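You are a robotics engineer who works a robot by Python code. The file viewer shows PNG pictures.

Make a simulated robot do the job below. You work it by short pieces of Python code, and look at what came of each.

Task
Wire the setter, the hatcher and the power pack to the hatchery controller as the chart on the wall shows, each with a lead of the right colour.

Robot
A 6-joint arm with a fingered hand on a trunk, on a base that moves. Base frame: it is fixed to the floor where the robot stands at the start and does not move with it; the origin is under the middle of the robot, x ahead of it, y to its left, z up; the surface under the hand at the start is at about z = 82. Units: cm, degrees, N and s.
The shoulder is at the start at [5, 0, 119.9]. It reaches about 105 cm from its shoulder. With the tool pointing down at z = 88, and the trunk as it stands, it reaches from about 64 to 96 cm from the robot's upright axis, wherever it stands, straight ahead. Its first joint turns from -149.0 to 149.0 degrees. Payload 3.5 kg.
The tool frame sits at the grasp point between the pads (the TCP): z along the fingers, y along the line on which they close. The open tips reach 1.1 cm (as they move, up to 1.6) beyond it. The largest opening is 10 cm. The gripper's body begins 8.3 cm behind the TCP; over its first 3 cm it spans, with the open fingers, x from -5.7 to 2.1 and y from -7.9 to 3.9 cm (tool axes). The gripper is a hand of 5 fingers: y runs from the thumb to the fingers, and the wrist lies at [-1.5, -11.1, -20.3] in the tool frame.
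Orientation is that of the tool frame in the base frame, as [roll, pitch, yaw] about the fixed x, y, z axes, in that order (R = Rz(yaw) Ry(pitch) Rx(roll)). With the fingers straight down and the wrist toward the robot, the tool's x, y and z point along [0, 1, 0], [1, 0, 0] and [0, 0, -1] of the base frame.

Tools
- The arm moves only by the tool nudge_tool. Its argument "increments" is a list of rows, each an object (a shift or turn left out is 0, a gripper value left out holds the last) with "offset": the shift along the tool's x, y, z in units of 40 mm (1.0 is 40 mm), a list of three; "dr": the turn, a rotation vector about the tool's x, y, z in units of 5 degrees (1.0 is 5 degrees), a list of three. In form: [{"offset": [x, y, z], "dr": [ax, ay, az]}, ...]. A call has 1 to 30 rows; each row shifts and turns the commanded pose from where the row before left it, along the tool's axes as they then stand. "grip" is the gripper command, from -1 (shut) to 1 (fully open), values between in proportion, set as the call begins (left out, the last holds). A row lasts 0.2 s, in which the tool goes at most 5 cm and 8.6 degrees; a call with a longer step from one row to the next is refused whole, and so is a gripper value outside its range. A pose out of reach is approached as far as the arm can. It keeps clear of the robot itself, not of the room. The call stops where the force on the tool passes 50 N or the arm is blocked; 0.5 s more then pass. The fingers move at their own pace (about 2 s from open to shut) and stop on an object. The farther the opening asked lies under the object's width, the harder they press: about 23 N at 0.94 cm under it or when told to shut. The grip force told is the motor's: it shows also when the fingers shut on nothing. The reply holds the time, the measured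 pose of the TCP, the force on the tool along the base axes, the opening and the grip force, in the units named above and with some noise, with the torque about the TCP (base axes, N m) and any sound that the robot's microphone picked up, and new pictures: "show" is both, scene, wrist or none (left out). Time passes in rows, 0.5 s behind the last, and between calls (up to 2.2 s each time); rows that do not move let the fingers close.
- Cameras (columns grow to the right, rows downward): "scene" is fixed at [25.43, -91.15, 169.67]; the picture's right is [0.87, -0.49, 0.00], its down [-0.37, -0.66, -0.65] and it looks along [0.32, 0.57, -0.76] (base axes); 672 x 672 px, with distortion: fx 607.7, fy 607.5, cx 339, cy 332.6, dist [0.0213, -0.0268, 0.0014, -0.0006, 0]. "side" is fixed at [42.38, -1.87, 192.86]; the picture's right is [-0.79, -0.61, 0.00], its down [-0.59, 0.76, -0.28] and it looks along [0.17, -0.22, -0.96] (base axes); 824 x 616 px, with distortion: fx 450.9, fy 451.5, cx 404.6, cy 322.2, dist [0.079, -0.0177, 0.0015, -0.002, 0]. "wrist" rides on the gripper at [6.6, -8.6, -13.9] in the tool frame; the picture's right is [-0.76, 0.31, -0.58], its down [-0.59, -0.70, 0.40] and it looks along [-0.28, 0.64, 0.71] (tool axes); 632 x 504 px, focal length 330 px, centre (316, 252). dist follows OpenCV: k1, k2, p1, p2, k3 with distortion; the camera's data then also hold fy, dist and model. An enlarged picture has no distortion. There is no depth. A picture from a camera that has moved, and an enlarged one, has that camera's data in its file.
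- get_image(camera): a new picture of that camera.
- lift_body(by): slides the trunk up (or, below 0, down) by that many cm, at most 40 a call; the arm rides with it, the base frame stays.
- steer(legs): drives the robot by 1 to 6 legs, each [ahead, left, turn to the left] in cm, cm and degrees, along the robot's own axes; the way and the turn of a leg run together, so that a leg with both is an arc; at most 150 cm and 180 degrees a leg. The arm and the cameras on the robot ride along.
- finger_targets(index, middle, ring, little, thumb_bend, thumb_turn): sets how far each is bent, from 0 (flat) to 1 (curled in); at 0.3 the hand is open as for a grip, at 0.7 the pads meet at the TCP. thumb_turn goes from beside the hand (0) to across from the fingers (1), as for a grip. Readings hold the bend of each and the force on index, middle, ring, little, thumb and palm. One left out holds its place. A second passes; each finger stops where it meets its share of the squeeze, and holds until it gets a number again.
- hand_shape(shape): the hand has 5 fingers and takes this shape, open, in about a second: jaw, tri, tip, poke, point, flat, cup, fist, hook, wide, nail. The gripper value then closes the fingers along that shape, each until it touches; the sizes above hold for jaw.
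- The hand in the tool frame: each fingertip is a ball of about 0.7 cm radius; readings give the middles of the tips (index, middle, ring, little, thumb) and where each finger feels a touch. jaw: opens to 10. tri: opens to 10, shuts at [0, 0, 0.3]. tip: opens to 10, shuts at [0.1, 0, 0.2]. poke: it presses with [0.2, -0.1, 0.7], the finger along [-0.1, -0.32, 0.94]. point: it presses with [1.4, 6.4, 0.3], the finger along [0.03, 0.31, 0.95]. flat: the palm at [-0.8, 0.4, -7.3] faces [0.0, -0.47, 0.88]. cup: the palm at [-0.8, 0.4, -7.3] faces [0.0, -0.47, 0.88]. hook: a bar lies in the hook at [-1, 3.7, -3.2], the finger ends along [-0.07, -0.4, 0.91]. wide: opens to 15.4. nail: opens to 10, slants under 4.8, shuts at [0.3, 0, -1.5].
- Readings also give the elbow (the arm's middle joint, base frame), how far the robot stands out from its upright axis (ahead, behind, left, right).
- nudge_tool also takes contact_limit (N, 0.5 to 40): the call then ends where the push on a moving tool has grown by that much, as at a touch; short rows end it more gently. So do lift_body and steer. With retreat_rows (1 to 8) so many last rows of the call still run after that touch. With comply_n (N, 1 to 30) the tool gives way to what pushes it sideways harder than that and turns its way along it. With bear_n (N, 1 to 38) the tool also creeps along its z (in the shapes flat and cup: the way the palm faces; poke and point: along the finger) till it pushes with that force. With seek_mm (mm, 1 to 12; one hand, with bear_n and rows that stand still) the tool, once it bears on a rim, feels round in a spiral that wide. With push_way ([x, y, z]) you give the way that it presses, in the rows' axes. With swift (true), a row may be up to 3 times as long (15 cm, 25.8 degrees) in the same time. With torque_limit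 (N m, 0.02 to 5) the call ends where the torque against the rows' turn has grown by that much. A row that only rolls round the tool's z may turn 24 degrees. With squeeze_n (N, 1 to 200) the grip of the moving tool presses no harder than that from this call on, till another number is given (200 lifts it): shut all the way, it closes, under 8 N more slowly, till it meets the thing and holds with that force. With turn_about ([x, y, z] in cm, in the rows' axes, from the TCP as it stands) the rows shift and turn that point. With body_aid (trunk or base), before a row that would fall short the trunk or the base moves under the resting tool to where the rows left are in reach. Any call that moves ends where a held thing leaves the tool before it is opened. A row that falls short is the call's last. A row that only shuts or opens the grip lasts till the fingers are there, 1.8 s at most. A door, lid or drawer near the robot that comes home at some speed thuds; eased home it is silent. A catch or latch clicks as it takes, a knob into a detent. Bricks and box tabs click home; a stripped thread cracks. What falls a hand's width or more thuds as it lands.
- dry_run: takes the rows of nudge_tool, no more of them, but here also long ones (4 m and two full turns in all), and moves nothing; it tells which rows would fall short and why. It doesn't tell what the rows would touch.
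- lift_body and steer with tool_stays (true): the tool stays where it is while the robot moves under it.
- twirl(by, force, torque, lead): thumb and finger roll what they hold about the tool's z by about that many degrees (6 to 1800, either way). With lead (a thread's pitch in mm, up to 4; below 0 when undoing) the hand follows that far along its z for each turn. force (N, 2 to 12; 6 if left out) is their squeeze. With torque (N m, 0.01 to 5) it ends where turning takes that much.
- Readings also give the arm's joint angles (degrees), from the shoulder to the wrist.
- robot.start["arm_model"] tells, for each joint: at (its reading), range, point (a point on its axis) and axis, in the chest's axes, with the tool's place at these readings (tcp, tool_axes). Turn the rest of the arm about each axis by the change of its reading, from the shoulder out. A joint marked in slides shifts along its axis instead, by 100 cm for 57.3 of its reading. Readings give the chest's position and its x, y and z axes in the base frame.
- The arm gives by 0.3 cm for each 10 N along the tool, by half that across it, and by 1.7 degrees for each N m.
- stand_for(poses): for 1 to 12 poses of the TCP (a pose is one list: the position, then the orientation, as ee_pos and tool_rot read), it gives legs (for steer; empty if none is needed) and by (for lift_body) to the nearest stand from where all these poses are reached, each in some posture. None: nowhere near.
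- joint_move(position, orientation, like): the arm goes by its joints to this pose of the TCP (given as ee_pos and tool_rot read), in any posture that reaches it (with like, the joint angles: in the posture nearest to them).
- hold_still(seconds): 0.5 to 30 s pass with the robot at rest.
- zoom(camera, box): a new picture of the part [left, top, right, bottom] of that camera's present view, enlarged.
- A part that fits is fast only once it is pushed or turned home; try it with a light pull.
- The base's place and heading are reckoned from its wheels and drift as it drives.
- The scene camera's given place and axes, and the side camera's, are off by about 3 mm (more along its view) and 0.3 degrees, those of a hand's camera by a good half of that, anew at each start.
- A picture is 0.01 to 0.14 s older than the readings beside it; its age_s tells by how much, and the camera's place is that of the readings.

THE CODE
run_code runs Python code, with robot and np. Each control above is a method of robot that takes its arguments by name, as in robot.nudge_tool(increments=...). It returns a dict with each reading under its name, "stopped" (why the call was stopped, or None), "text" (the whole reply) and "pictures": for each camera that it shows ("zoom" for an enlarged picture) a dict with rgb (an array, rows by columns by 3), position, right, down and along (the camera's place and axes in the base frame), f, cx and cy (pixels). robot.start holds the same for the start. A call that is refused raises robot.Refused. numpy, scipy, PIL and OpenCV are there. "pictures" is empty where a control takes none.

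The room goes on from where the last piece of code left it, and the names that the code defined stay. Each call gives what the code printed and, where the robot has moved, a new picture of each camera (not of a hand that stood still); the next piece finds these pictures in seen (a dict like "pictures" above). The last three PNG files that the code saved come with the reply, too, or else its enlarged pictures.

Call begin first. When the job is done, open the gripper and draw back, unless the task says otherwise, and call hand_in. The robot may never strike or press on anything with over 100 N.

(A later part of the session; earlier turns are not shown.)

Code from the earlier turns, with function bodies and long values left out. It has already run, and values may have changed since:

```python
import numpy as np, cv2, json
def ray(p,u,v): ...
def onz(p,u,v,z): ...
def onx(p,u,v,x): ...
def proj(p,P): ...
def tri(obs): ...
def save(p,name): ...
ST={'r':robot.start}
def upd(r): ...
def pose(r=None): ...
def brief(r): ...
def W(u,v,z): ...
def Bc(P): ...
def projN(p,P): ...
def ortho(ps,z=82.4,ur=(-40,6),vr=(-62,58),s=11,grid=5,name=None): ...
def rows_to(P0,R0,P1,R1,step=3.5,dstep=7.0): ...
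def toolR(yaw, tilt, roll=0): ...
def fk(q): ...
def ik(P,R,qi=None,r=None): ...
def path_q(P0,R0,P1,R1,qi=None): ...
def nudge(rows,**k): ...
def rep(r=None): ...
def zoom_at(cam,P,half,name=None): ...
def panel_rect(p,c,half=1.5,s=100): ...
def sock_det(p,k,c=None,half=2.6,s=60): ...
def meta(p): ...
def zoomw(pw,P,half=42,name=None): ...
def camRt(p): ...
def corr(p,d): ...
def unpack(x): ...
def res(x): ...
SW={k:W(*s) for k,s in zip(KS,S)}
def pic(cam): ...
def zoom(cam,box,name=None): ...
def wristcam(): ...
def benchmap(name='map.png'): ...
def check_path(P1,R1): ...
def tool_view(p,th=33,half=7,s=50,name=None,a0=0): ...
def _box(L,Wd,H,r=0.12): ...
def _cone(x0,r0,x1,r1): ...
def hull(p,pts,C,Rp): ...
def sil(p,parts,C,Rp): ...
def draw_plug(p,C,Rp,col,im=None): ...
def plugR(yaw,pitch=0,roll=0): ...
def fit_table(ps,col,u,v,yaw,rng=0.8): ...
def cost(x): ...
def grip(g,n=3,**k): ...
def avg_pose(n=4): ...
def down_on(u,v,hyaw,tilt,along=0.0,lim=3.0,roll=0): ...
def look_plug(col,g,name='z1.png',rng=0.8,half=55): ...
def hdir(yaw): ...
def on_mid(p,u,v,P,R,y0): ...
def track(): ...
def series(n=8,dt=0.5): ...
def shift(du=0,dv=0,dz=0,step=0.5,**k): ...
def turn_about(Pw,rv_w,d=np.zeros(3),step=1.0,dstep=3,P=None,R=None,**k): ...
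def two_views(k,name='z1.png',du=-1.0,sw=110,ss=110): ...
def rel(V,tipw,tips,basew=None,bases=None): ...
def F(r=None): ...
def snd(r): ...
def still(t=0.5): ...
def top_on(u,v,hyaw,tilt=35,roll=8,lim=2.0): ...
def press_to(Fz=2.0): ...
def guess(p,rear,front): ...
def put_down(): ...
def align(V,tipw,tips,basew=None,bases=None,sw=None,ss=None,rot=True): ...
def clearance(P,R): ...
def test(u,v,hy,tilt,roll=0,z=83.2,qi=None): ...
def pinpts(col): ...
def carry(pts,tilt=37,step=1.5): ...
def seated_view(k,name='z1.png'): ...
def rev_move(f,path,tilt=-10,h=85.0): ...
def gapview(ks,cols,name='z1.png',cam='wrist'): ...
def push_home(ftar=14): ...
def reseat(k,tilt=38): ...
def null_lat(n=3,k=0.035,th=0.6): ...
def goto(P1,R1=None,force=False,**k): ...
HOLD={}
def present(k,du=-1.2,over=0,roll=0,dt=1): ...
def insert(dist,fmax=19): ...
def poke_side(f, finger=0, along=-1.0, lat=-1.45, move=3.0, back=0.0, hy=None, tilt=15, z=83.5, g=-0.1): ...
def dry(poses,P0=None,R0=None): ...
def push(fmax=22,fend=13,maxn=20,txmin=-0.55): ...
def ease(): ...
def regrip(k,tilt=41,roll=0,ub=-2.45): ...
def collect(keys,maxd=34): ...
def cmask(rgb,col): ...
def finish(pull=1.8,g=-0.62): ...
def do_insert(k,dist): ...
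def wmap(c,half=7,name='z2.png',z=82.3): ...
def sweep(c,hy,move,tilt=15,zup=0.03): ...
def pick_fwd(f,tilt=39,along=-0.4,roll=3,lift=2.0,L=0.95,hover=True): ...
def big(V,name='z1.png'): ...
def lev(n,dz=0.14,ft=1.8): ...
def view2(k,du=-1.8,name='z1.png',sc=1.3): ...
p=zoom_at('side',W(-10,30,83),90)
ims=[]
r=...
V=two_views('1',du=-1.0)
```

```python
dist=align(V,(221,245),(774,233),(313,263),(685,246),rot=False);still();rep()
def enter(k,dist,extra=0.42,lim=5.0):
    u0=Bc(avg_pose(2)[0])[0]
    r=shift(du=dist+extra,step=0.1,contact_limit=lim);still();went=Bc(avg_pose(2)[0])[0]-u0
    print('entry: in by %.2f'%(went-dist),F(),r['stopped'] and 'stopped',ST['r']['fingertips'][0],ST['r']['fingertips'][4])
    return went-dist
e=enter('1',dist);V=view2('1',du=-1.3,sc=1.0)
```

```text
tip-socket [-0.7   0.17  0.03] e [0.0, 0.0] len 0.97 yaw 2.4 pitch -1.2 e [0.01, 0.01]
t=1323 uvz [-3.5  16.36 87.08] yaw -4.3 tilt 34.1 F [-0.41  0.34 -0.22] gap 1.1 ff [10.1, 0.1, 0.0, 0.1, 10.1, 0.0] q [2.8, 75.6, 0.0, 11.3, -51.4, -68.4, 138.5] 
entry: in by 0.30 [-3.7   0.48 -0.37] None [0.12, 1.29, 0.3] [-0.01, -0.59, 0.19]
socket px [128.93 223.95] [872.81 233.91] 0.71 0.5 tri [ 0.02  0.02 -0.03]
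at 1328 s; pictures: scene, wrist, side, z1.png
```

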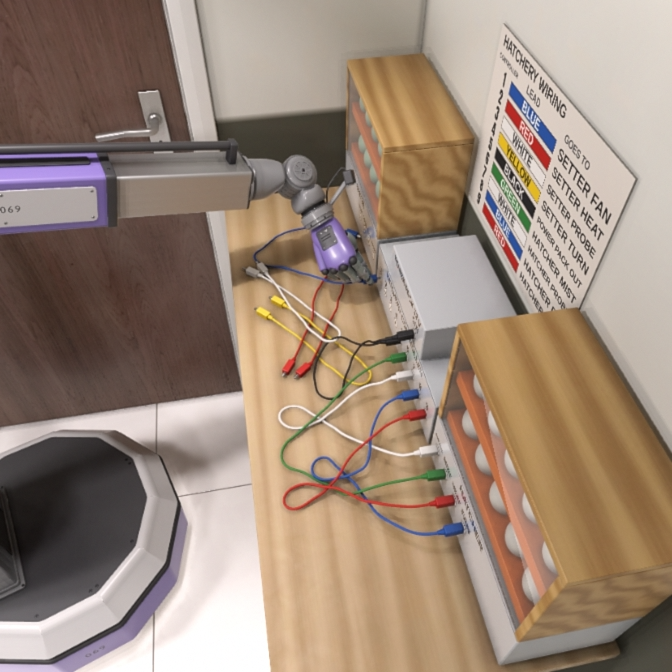

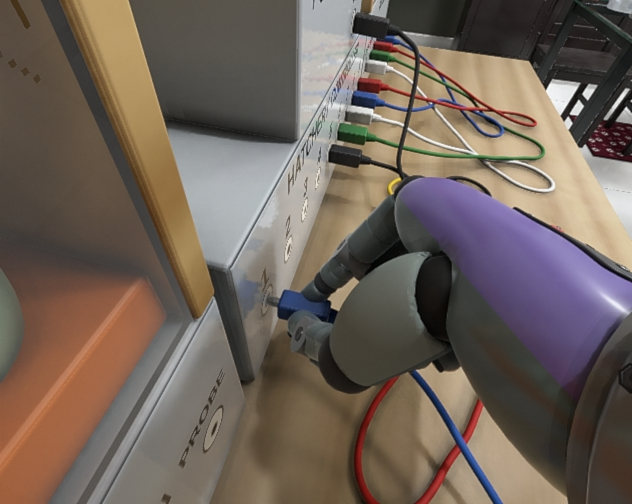

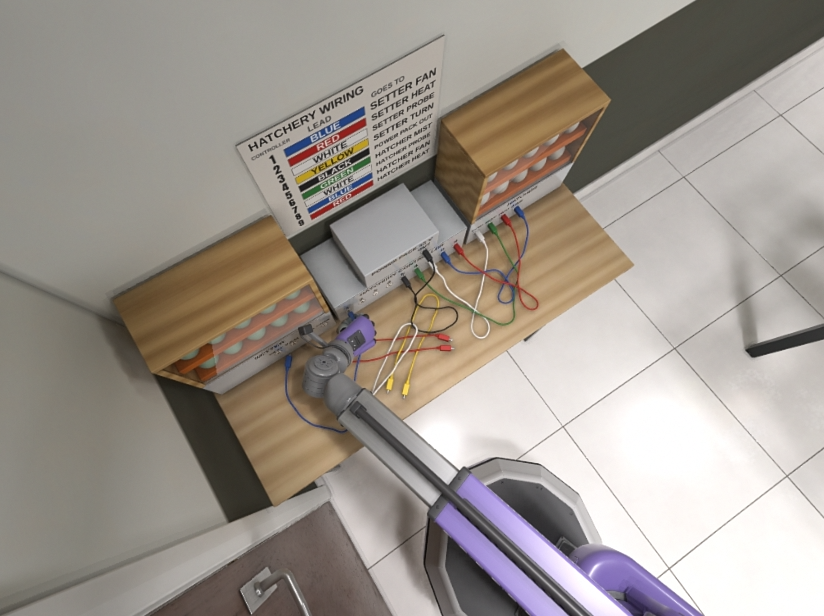

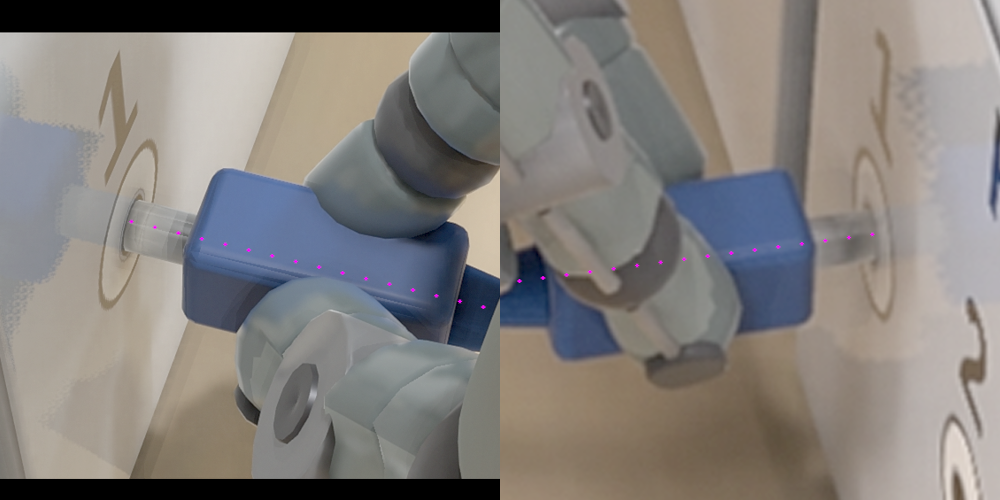

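```python
r=grip(-1,n=4,squeeze_n=200);still();rep();null_lat(2)
ok=push(fmax=17,txmin=-0.5);print(ok);V=view2('1',du=-1.3,sc=1.0)
```

```text
t=1330 uvz [-2.49 16.62 87.05] yaw -4.2 tilt 34.1 F [-3.22  0.58  0.37] gap 0.61 ff [21.3, 0.0, 0.1, 0.0, 21.8, 0.0] q [2.9, 75.8, 0.0, 11.9, -51.3, -68.4, 138.3] 
-2.38/-6.3/-0.21 | -2.33/-6.2/-0.20 | -2.24/-9.5/-0.23 | -2.16/-11.0/-0.11 | -1.82/-7.3/0.05 ['heard: snap'] | -1.65/-9.8/0.05 | -1.57/-11.1/0.05 | -1.52/-13.7/-0.19 [-13.66   1.18  -0.03]
True
socket px [130.17 219.65] [873.56 233.09] 0.16 0.26 tri [ 0.01 -0.01  0.02]
at 1339 s; pictures: scene, wrist, side, z1.png
```

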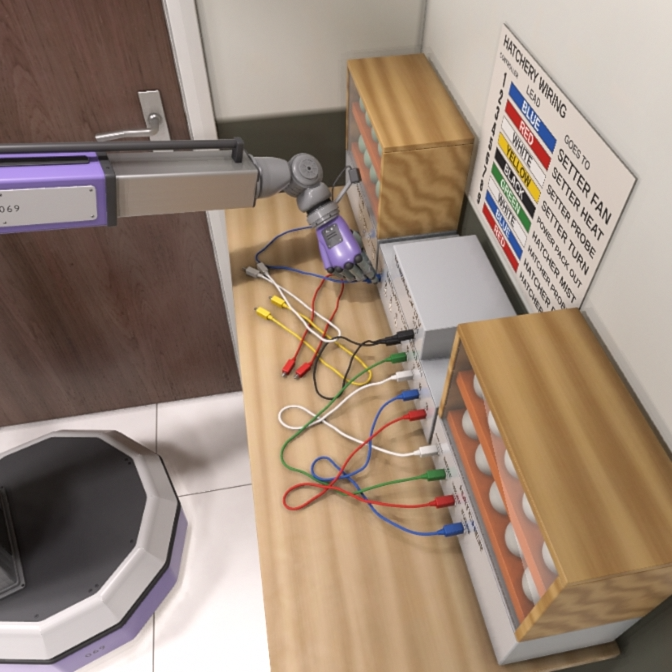

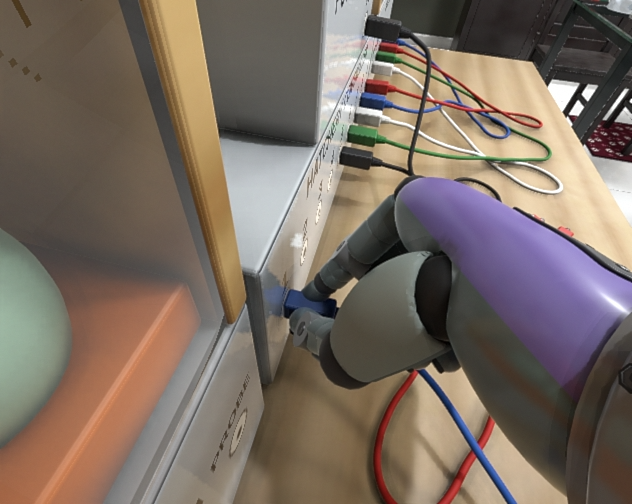

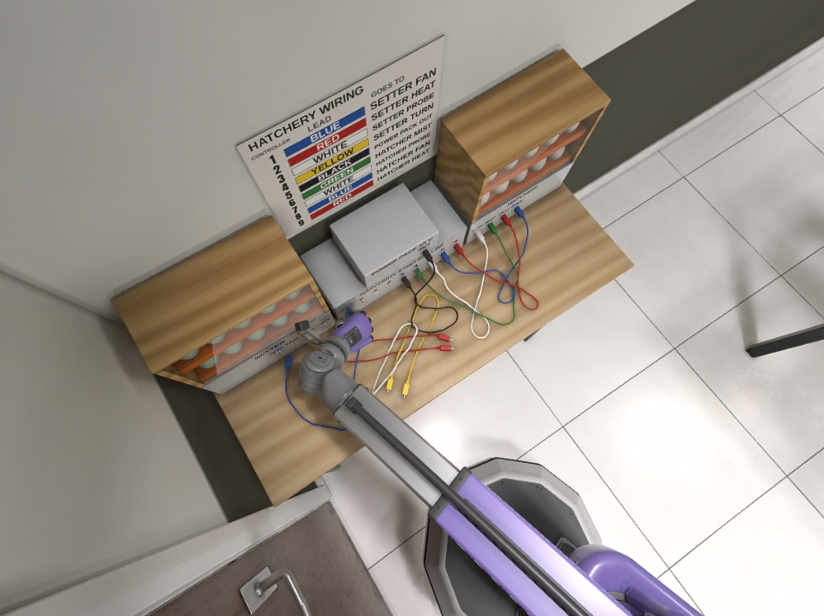

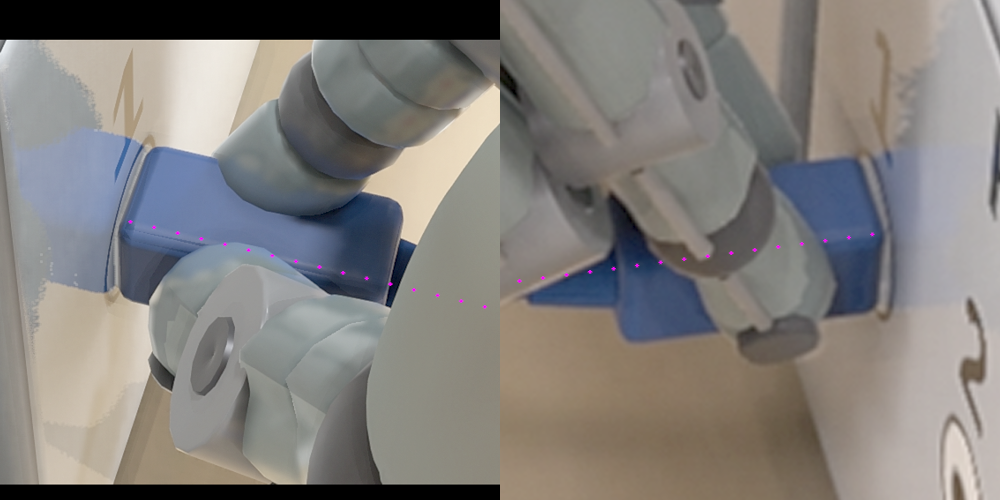

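```python
finish(pull=1.5)
goto(W(-8,22,93),toolR(-5,34),step=2)
goto(W(-9,31,89),toolR(-10,34),step=2);still()
fa,fill,im=look_plug('blue',(-2.3,34.5,-38),rng=1.2)
wmap((-9,35),half=10)
```

```text
pull [(-1.6, -7.3), (-1.6, -2.6), (-1.63, 0.1), (-1.63, 0.9), (-1.81, 2.8)]
rest F [-0.67 -1.84  1.93]
[] [1.4, 0.0, 0.0, 0.0, 0.0, 0.0] 2.58
[0.0, 0.0, 0.0, 0.0, 0.0, 0.0] []
t=1354 uvz [-4.54 16.78 91.55] yaw -4.2 tilt 34.1 F [-0.04 -0.14  0.17] gap 1.99 ff [0.1, 0.0, 0.0, 0.0, 0.0, 0.1] q [2.2, 79.2, 0.0, 10.2, -50.3, -71.1, 135.9] 
plug blue [ -1.79  34.7  -39.31] fill 0.99
at 1358 s; pictures: scene, wrist, side, z1.png, z2.png
```

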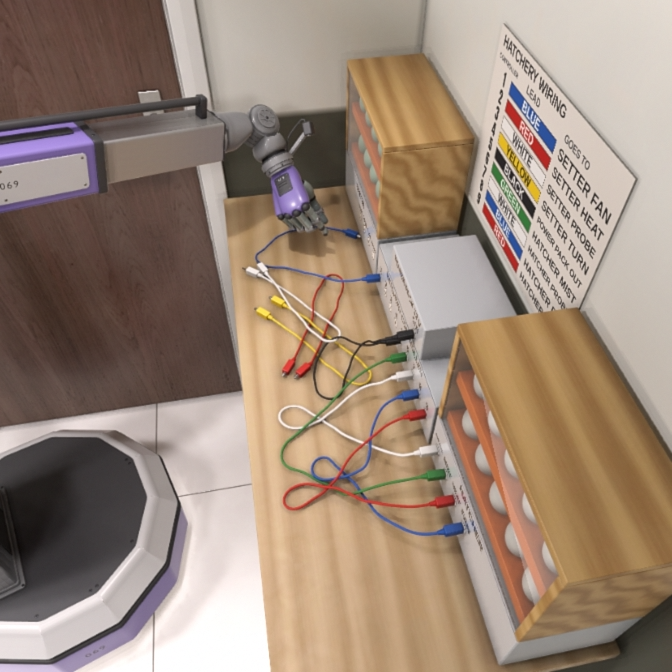

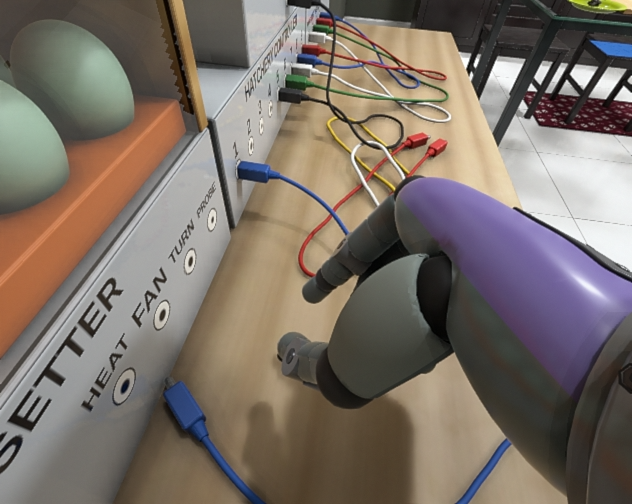

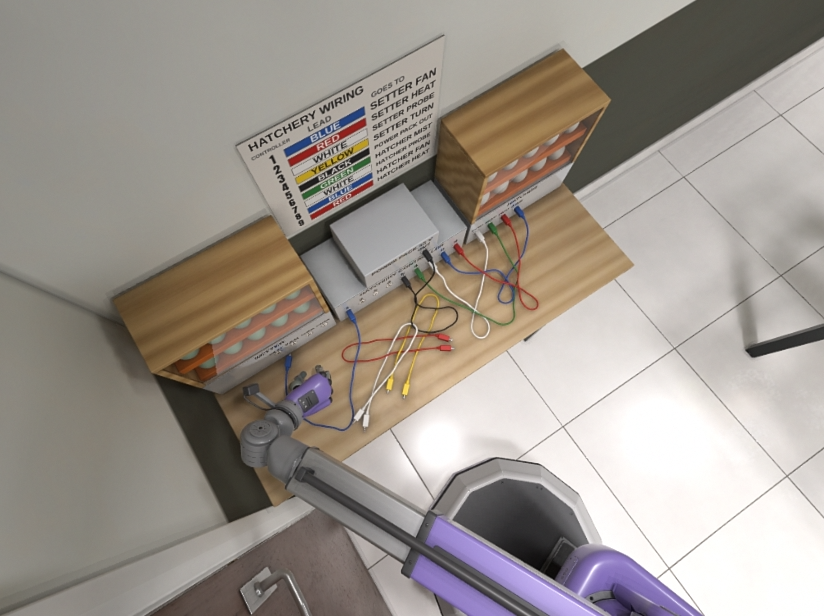

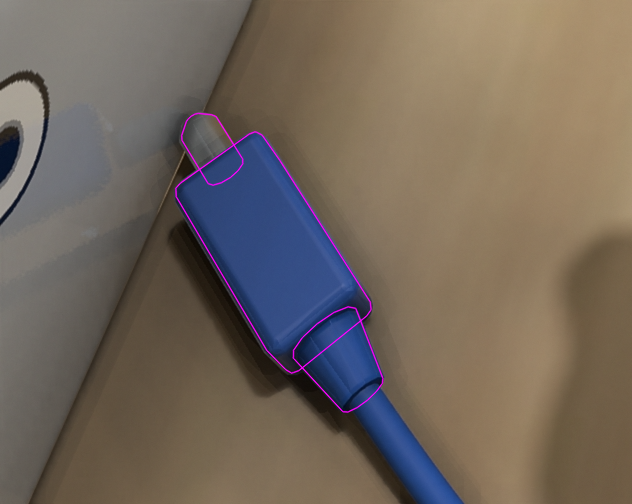

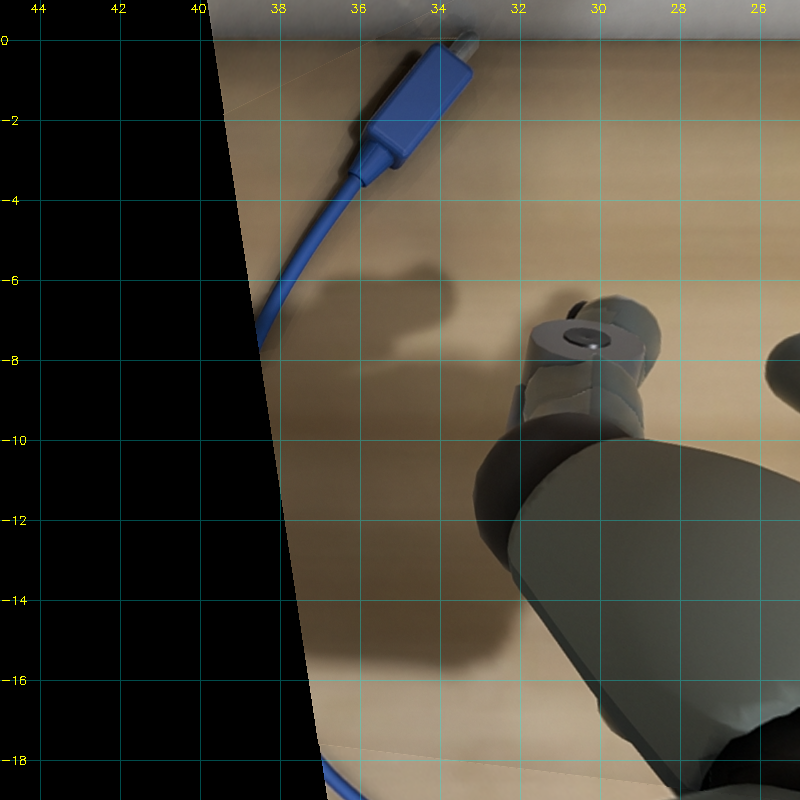

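```python
c=np.array([fa[0],fa[1]])-0.75*np.array([np.cos(np.radians(fa[2])),np.sin(np.radians(fa[2]))]);print(c)
test(c[0]-0.2,c[1],-19,39,3)
grip(-0.45,n=3)
goto(W(c[0]-1.0,c[1],87),toolR(-19,39,3),step=2)
down_on(c[0],c[1],-19,39,roll=3)
save(zoomw(wristcam(),pose()[0],60)['rgb'],'z1.png')
```

```text
[-2.37 35.17]
(np.float64(-2.574112949466251), np.float64(35.17159745134351), -19, 39, 3) ('cam', 1.4) [-11.66  74.45   0.    17.99 -48.86 -85.6  162.76]
STOP stopped in row 10: the force on the tool changed by as much as was asked; the commanded pose now lies on the row's line, as far along as the tool got
t=1366 uvz [-2.49 35.14 83.28] yaw -19.0 tilt 38.9 F [-1.55 -0.73  1.  ] gap 2.8 ff [1.0, 0.2, 0.0, 0.1, 0.0, 0.0] q [-11.8, 74.5, 0.0, 18.0, -48.8, -85.8, 162.8] stopped in row 10: the force on the tool changed by as much as was asked; the commanded pose now lies on the row's line, as far along as the tool got
err [ 0.1 -0.1] touch [[-0.5, 2.39, 1.03], None, None, None, None]
at 1366 s; pictures: scene, wrist, side, z1.png
```

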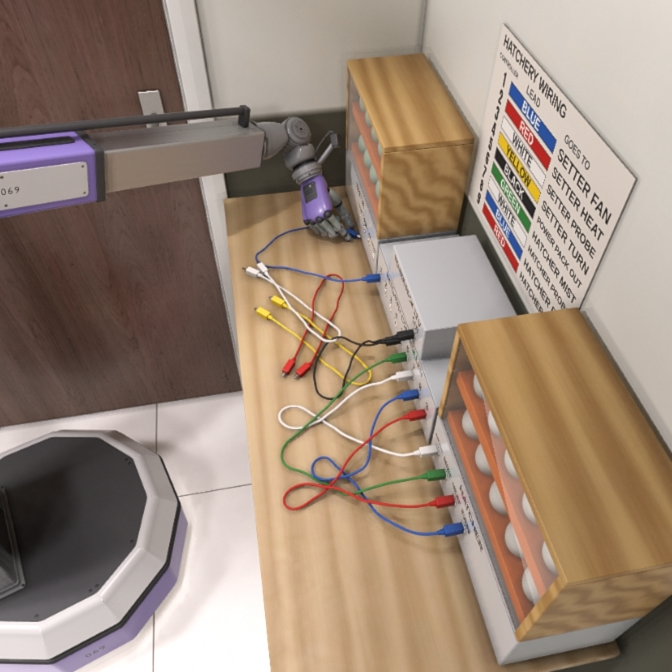

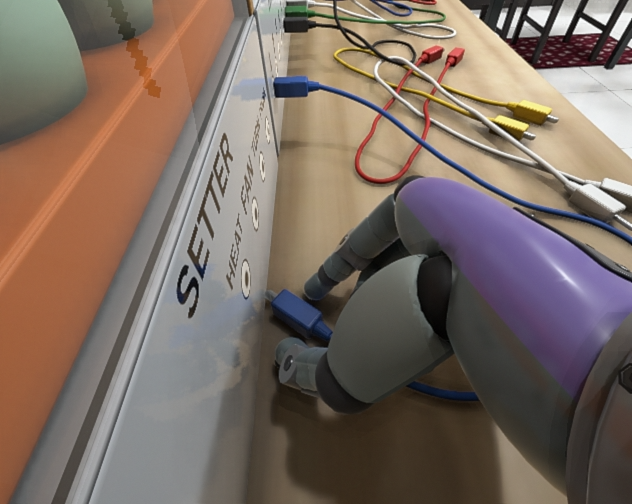

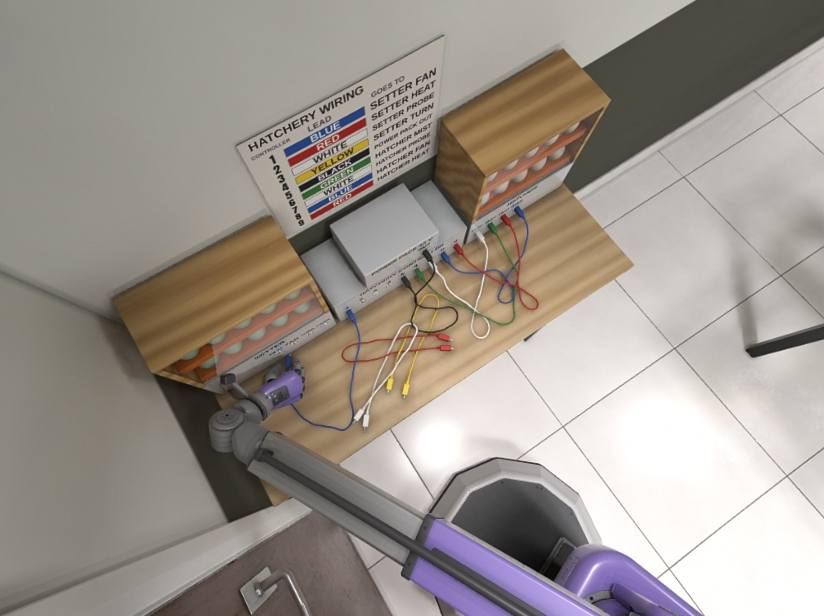

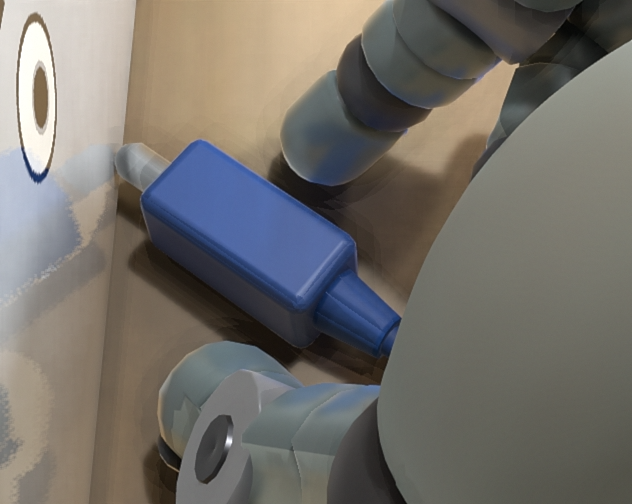

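```python
r=grip(-1,n=7,squeeze_n=10);rep();print(r['fingertips'][0],r['fingertips'][4],r['touch'])
assert min(r['finger forces'][0],r['finger forces'][4])>1.5
shift(du=-1.0,dz=0.5,step=0.3);rep()
goto(W(-8.5,35.5,84.3),toolR(-10,39,3),step=1,dstep=4);rep()
goto(W(-9.0,34.0,84.3),toolR(12,39,3),step=1,dstep=4);rep()
goto(W(-7.0,34.0,84.0),toolR(12,39,3),step=1,dstep=4);rep()
save(zoomw(wristcam(),pose()[0],60)['rgb'],'z1.png')
```

```text
t=1368 uvz [-2.49 35.14 83.26] yaw -19.0 tilt 38.7 F [-0.51 -0.09  0.21] gap 1.17 ff [3.5, 0.0, 0.0, 0.1, 3.1, 0.1] q [-11.8, 74.5, 0.0, 18.0, -48.8, -85.8, 162.8] 
[0.09, 1.56, 0.28] [0.08, -0.88, 0.28] [[0.19, 1.07, 0.4], None, None, None, [-0.02, -0.29, 0.22]]
t=1370 uvz [-3.43 35.12 83.82] yaw -19.0 tilt 38.7 F [-0.19 -0.38  0.  ] gap 1.15 ff [3.2, 0.0, 0.1, 0.0, 3.2, 0.0] q [-12.1, 74.8, 0.0, 17.5, -48.7, -86.1, 162.8] 
t=1371 uvz [-8.53 35.5  84.24] yaw -10.0 tilt 39.0 F [-0.63 -0.32 -0.2 ] gap 1.15 ff [3.3, 0.1, 0.0, 0.0, 3.3, 0.0] q [-14.2, 73.6, 0.0, 13.6, -50.4, -80.5, 159.2] 
t=1373 uvz [-9.12 33.97 84.25] yaw 11.9 tilt 38.8 F [-0.    0.63  0.2 ] gap 0.99 ff [4.3, 0.0, 0.0, 0.0, 4.3, 0.0] q [-11.1, 71.9, 0.0, 9.6, -52.9, -60.5, 145.0] 
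t=1374 uvz [-6.98 33.91 84.11] yaw 11.8 tilt 39.0 F [-0.41 -0.35  0.1 ] gap 0.98 ff [4.1, 0.0, 0.0, 0.0, 4.2, 0.0] q [-10.1, 72.2, 0.0, 10.6, -52.5, -59.7, 144.2]
at 1374 s; pictures: scene, wrist, side, z1.png
```

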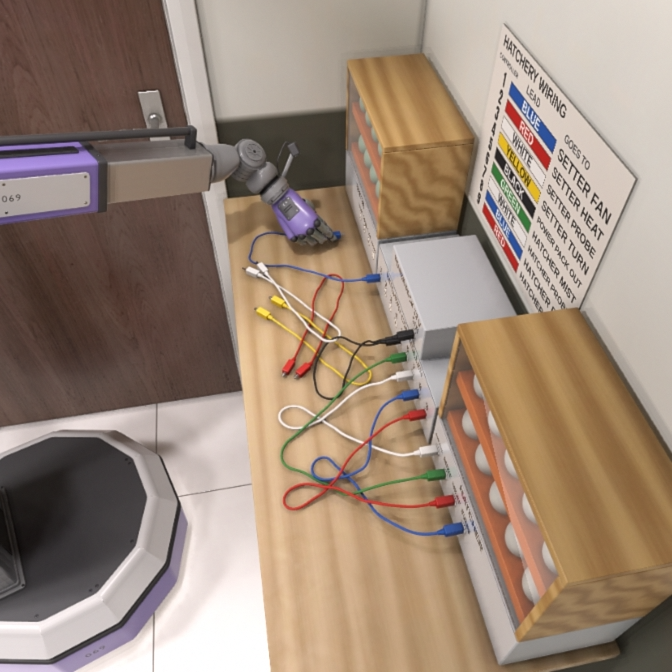

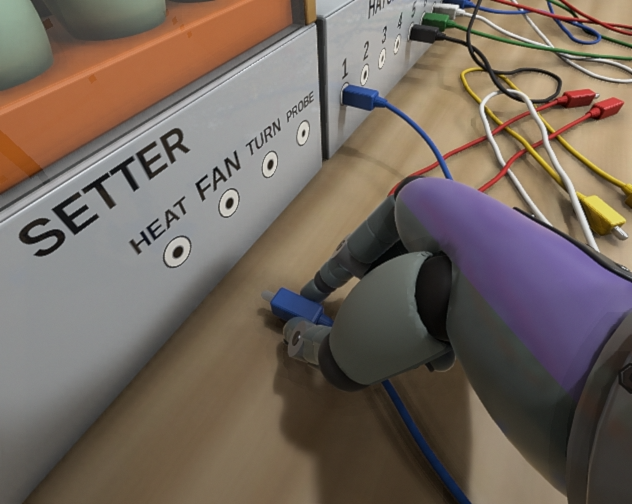

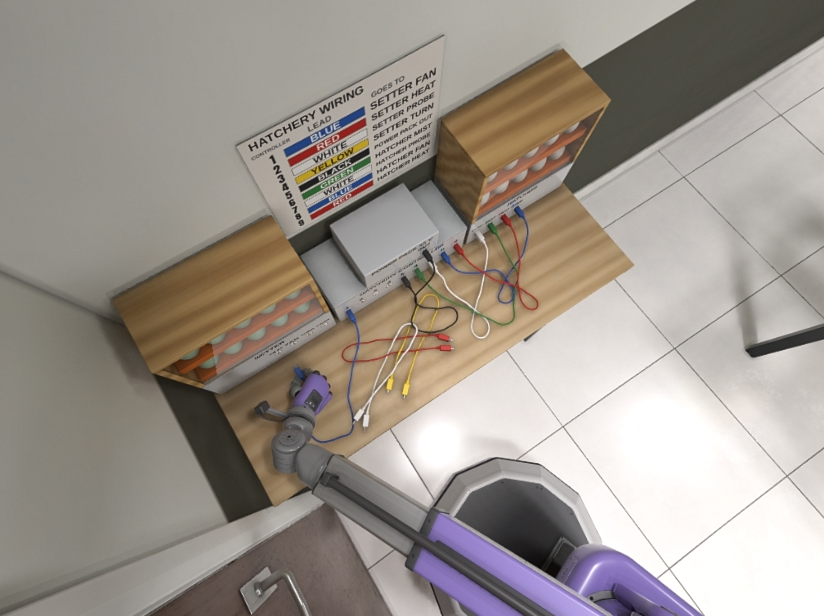

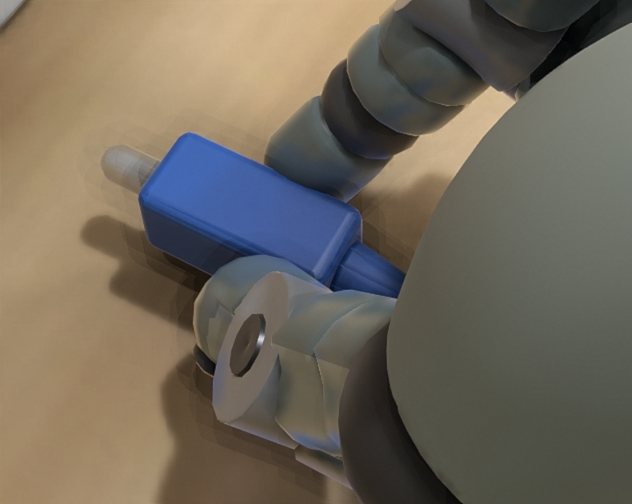

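```python
put_down()
goto(W(-10.5,33.0,86.5),toolR(0,37,3),step=2);still()
fa,fill,im=look_plug('blue',(-6.2,33.6,0),rng=1.2)
```

```text
STOP stopped in row 7: the force on the tool changed by as much as was asked; the commanded pose now lies on the row's line, as far along as the tool got
t=1376 uvz [-6.85 33.96 83.21] yaw 11.8 tilt 39.0 F [ 1.14 -1.2   0.5 ] gap 0.94 ff [5.0, 0.1, 0.0, 0.1, 5.3, 0.0] q [-9.9, 71.5, 0.0, 10.9, -52.9, -59.2, 144.9] stopped in row 7: the force on the tool changed by as much as was asked; the commanded pose now lies on the row's line, as far along as the tool got
plug blue [ -2.05  33.76 -36.38] fill 0.99
at 1384 s; pictures: scene, wrist, side, z1.png
```

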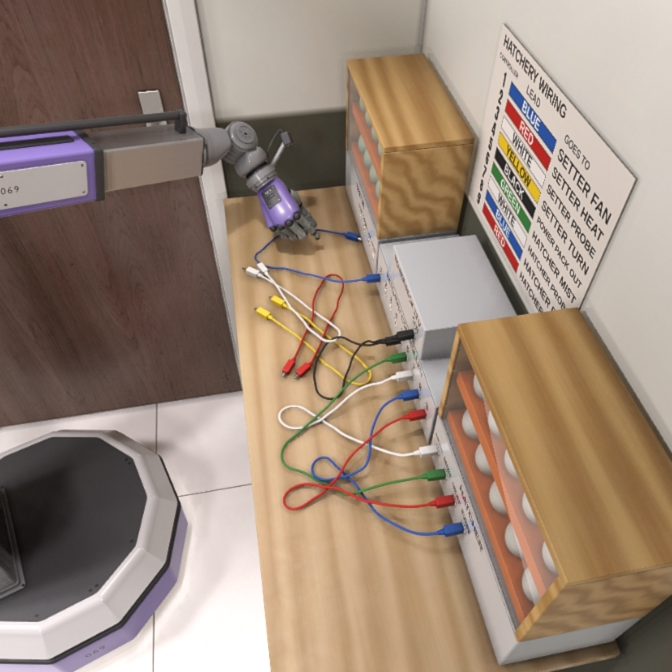

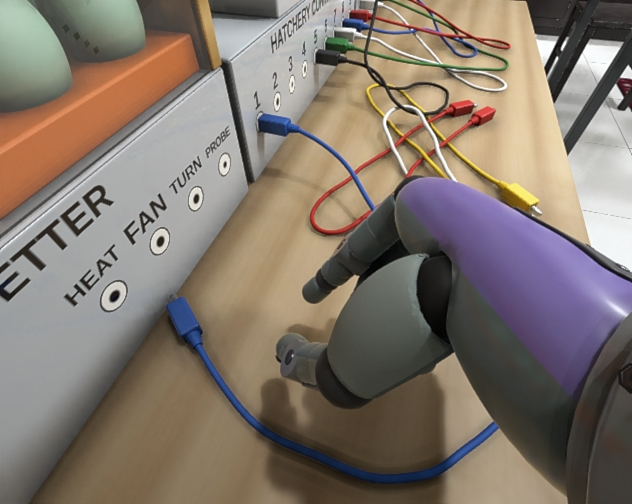

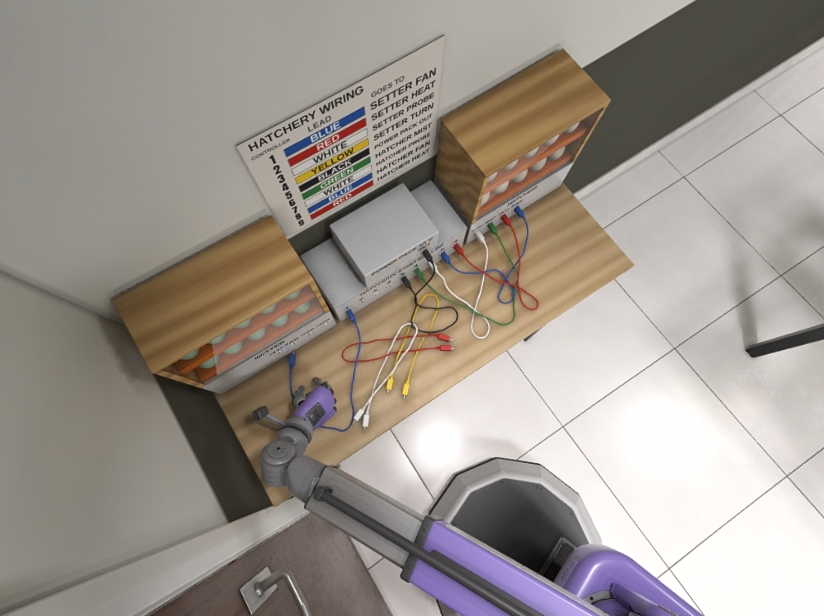

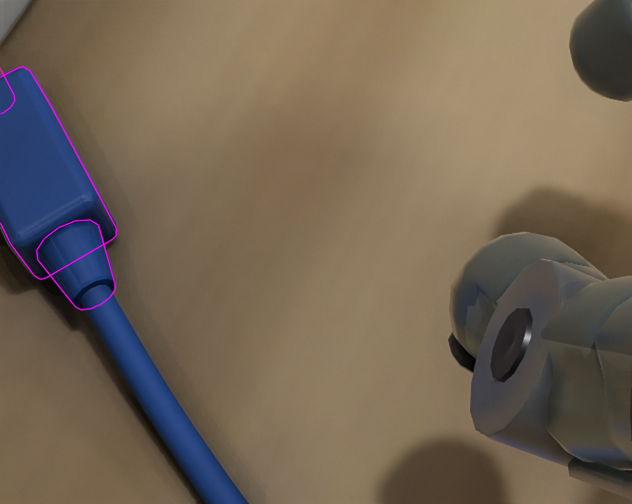

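```python
goto(W(-7.5,33.0,87),toolR(-15,38,3),step=2);still()
fa,fill,im=look_plug('blue',tuple(fa),rng=0.6,name='z2.png')
c=np.array([fa[0],fa[1]])-0.5*np.array([np.cos(np.radians(fa[2])),np.sin(np.radians(fa[2]))]);print(c)
test(c[0]-0.2,c[1],-20,39,3)
grip(-0.5,n=3)
goto(W(c[0]-1.0,c[1],87),toolR(-20,39,3),step=2)
down_on(c[0],c[1],-20,39,roll=3)
for i in range(3):
    r=still()
    if F()[2]>1.0: break
    shift(dz=-0.07,step=0.07)
zt=Bc(avg_pose(2)[0])[2];print('z %.2f'%zt,F())
save(zoomw(wristcam(),pose()[0],60)['rgb'],'z1.png')
```

```text
plug blue [ -1.94  33.93 -36.65] fill 0.97
[-2.34 34.23]
(np.float64(-2.5425546575182065), np.float64(34.22510318850697), -20, 39, 3) ('cam', 1.2) [-11.05  74.42   0.    17.92 -48.77 -85.86 163.03]
STOP stopped in row 11: the force on the tool changed by as much as was asked; the commanded pose now lies on the row's line, as far along as the tool got
t=1394 uvz [-2.44 34.33 83.24] yaw -19.9 tilt 39.0 F [0.82 0.07 1.9 ] gap 2.36 ff [2.2, 0.0, 0.0, 0.0, 0.0, 0.0] q [-11.2, 74.5, 0.0, 17.9, -48.8, -85.9, 163.1] stopped in row 11: the force on the tool changed by as much as was asked; the commanded pose now lies on the row's line, as far along as the tool got
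err [0.12 0.04] touch [[-0.48, 2.28, 1.01], None, None, None, None]
z 83.24 [ 0.76 -0.16  2.47]
at 1395 s; pictures: scene, wrist, side, z2.png, z1.png
```

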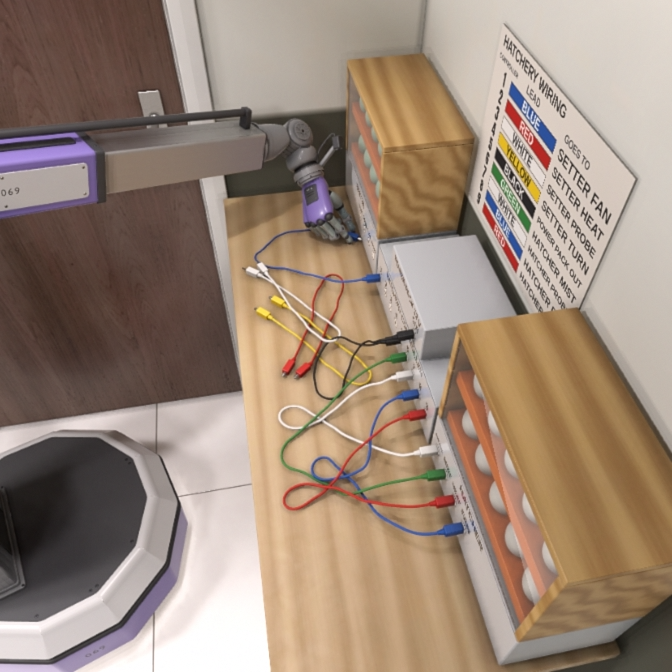

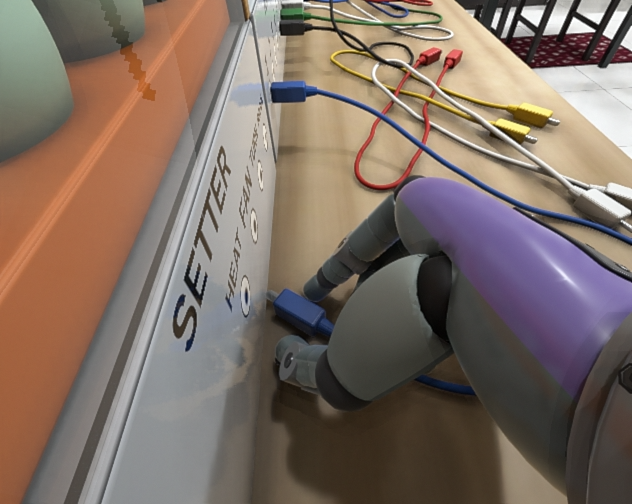

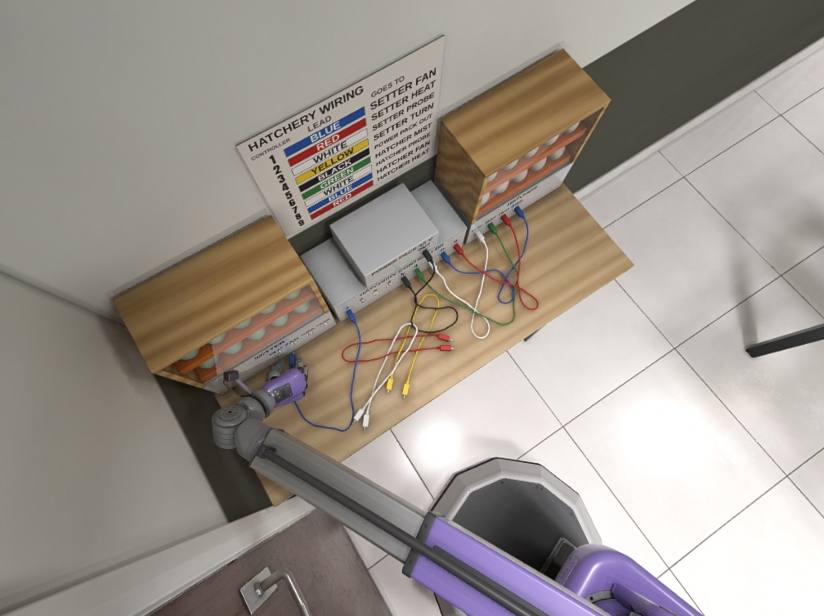

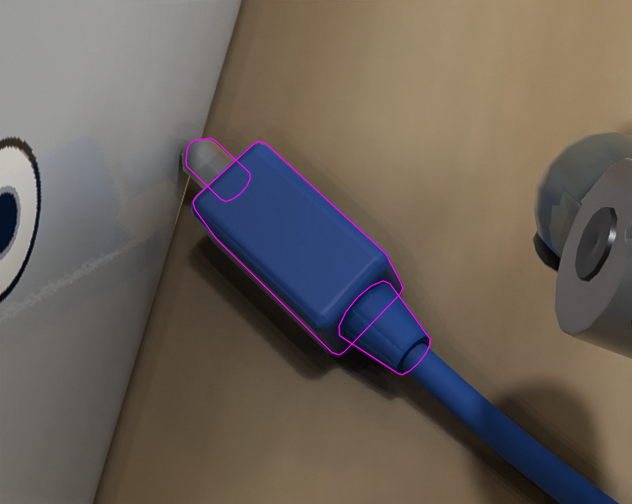

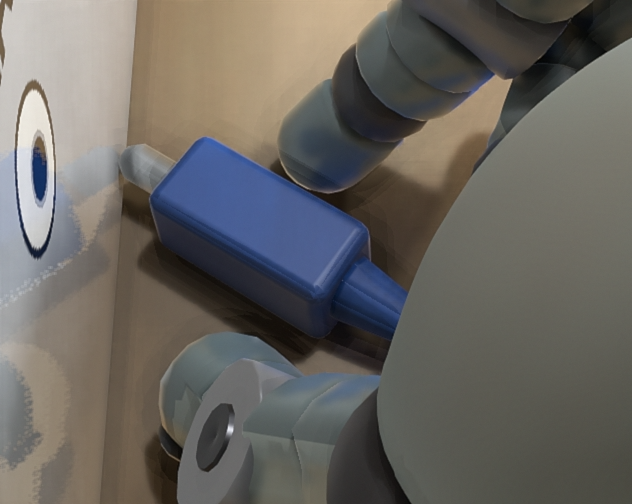

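```python
shift(du=0.08,dv=0.05,dz=0.05,step=0.1)
r=grip(-0.66,n=4);still();rep()
for i in range(3):
    if F()[2]>1.0: break
    shift(dz=-0.07,step=0.07);r=still()
zt=Bc(avg_pose(2)[0])[2];print('z %.2f'%zt,F())
r=grip(-1,n=7,squeeze_n=15);rep();print(r['fingertips'][0],r['fingertips'][4],r['touch'])
assert min(r['finger forces'][0],r['finger forces'][4])>2.5
def sethold(r,zt,tilt,along,L=0.95):
    t=np.radians(tilt);ym=(r['fingertips'][0][1]+r['fingertips'][4][1])/2
    HOLD['tip']=np.array([0.05,ym,0.3])+(1.35-along+L)*np.array([np.cos(t),0,np.sin(t)])-(zt-0.2-82.6)*np.array([np.sin(t),0,-np.cos(t)]);HOLD['tilt']=tilt
sethold(r,zt,39,-0.45)
shift(du=-1.0,dz=0.8,step=0.3);rep()
save(zoomw(wristcam(),pose()[0],60)['rgb'],'z1.png')
```

```text
t=1398 uvz [-2.43 34.36 83.24] yaw -19.7 tilt 38.9 F [-0.05  0.43 -0.2 ] gap 1.64 ff [0.0, 0.0, 0.0, 0.0, 0.1, 0.0] q [-11.2, 74.5, 0.0, 18.0, -48.8, -85.9, 163.1] 
z 83.19 [0.22 0.25 3.52]
t=1404 uvz [-2.48 34.41 83.1 ] yaw -20.0 tilt 38.9 F [-1.43  0.23  2.07] gap 0.99 ff [13.9, 0.0, 0.0, 0.0, 12.3, 0.1] q [-11.2, 74.4, 0.0, 18.0, -48.7, -86.0, 163.2] 
[0.4, 1.53, 0.27] [0.03, -0.81, 0.27] [[0.31, 1.21, 0.37], None, None, None, [0.14, -0.35, 0.23]]
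t=1405 uvz [-3.36 34.31 83.92] yaw -19.9 tilt 38.9 F [ 0.22 -0.03 -0.4 ] gap 0.71 ff [7.9, 0.0, 0.1, 0.1, 8.1, 0.1] q [-11.6, 74.8, 0.0, 17.4, -48.7, -86.4, 163.1]
at 1405 s; pictures: scene, wrist, side, z1.png
```

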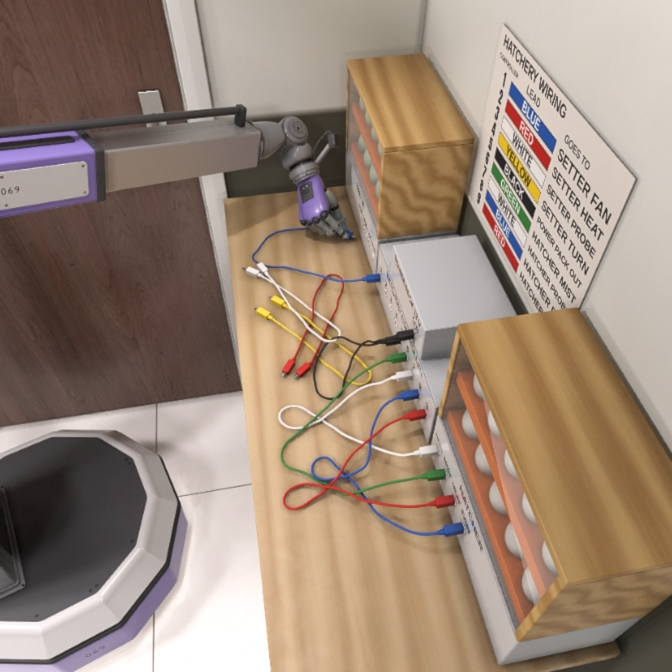

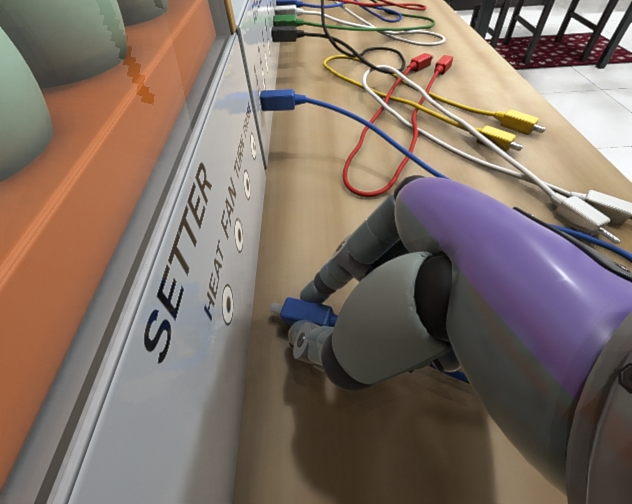

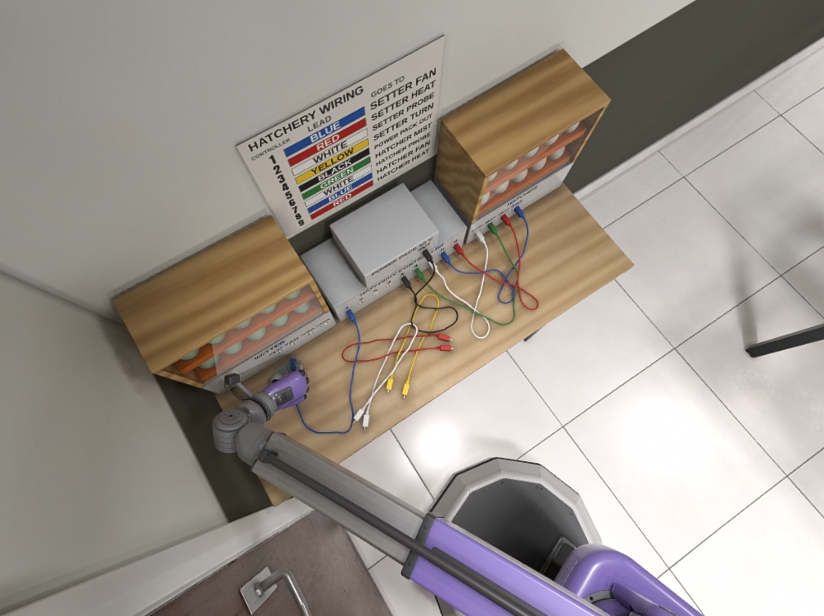

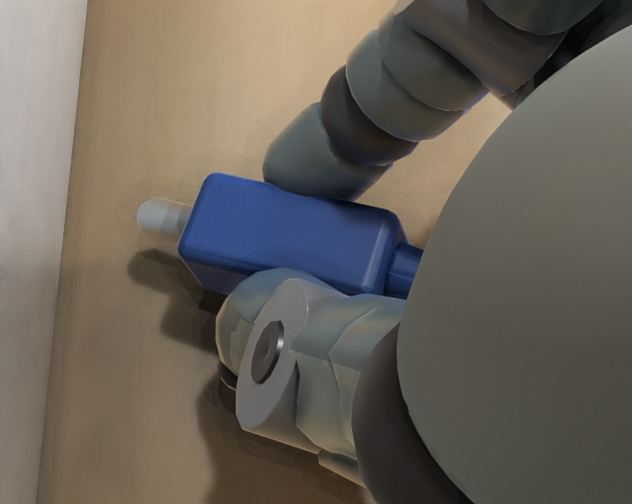

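```python
carry([(-5.5,33.5,86,-12),(-5.7,31.6,87,0)],tilt=40)
V=present('s_fan')
save(zoom_at('scene',SW['s_fan'],56)['rgb'],'z2.png')
```

```text
t=1407 uvz [-5.49 33.48 85.97] yaw -11.8 tilt 39.8 F [-0.22  0.35  0.2 ] gap 0.7 ff [7.8, 0.0, 0.0, 0.0, 7.9, 0.1] q [-12.2, 74.9, 0.0, 14.8, -52.7, -82.5, 157.6] 
t=1409 uvz [-5.93 31.68 87.07] yaw -0.0 tilt 40.2 F [-0.2   1.52  0.4 ] gap 0.68 ff [7.6, 0.0, 0.0, 0.1, 7.7, 0.0] q [-10.2, 74.6, 0.0, 12.1, -54.9, -71.5, 150.1] 
t=1413 uvz [-4.11 31.31 87.14] yaw -0.1 tilt 40.1 F [ 0.1   0.09 -0.13] gap 0.68 ff [8.1, 0.1, 0.1, 0.1, 8.2, 0.0] q [-9.4, 75.1, 0.0, 12.8, -54.9, -71.4, 149.1] 
socket px [124.75 216.26] [872.32 235.06] 0.77 0.72 tri [0.07 0.01 0.03]
at 1413 s; pictures: scene, wrist, side, z1.png, z2.png
```

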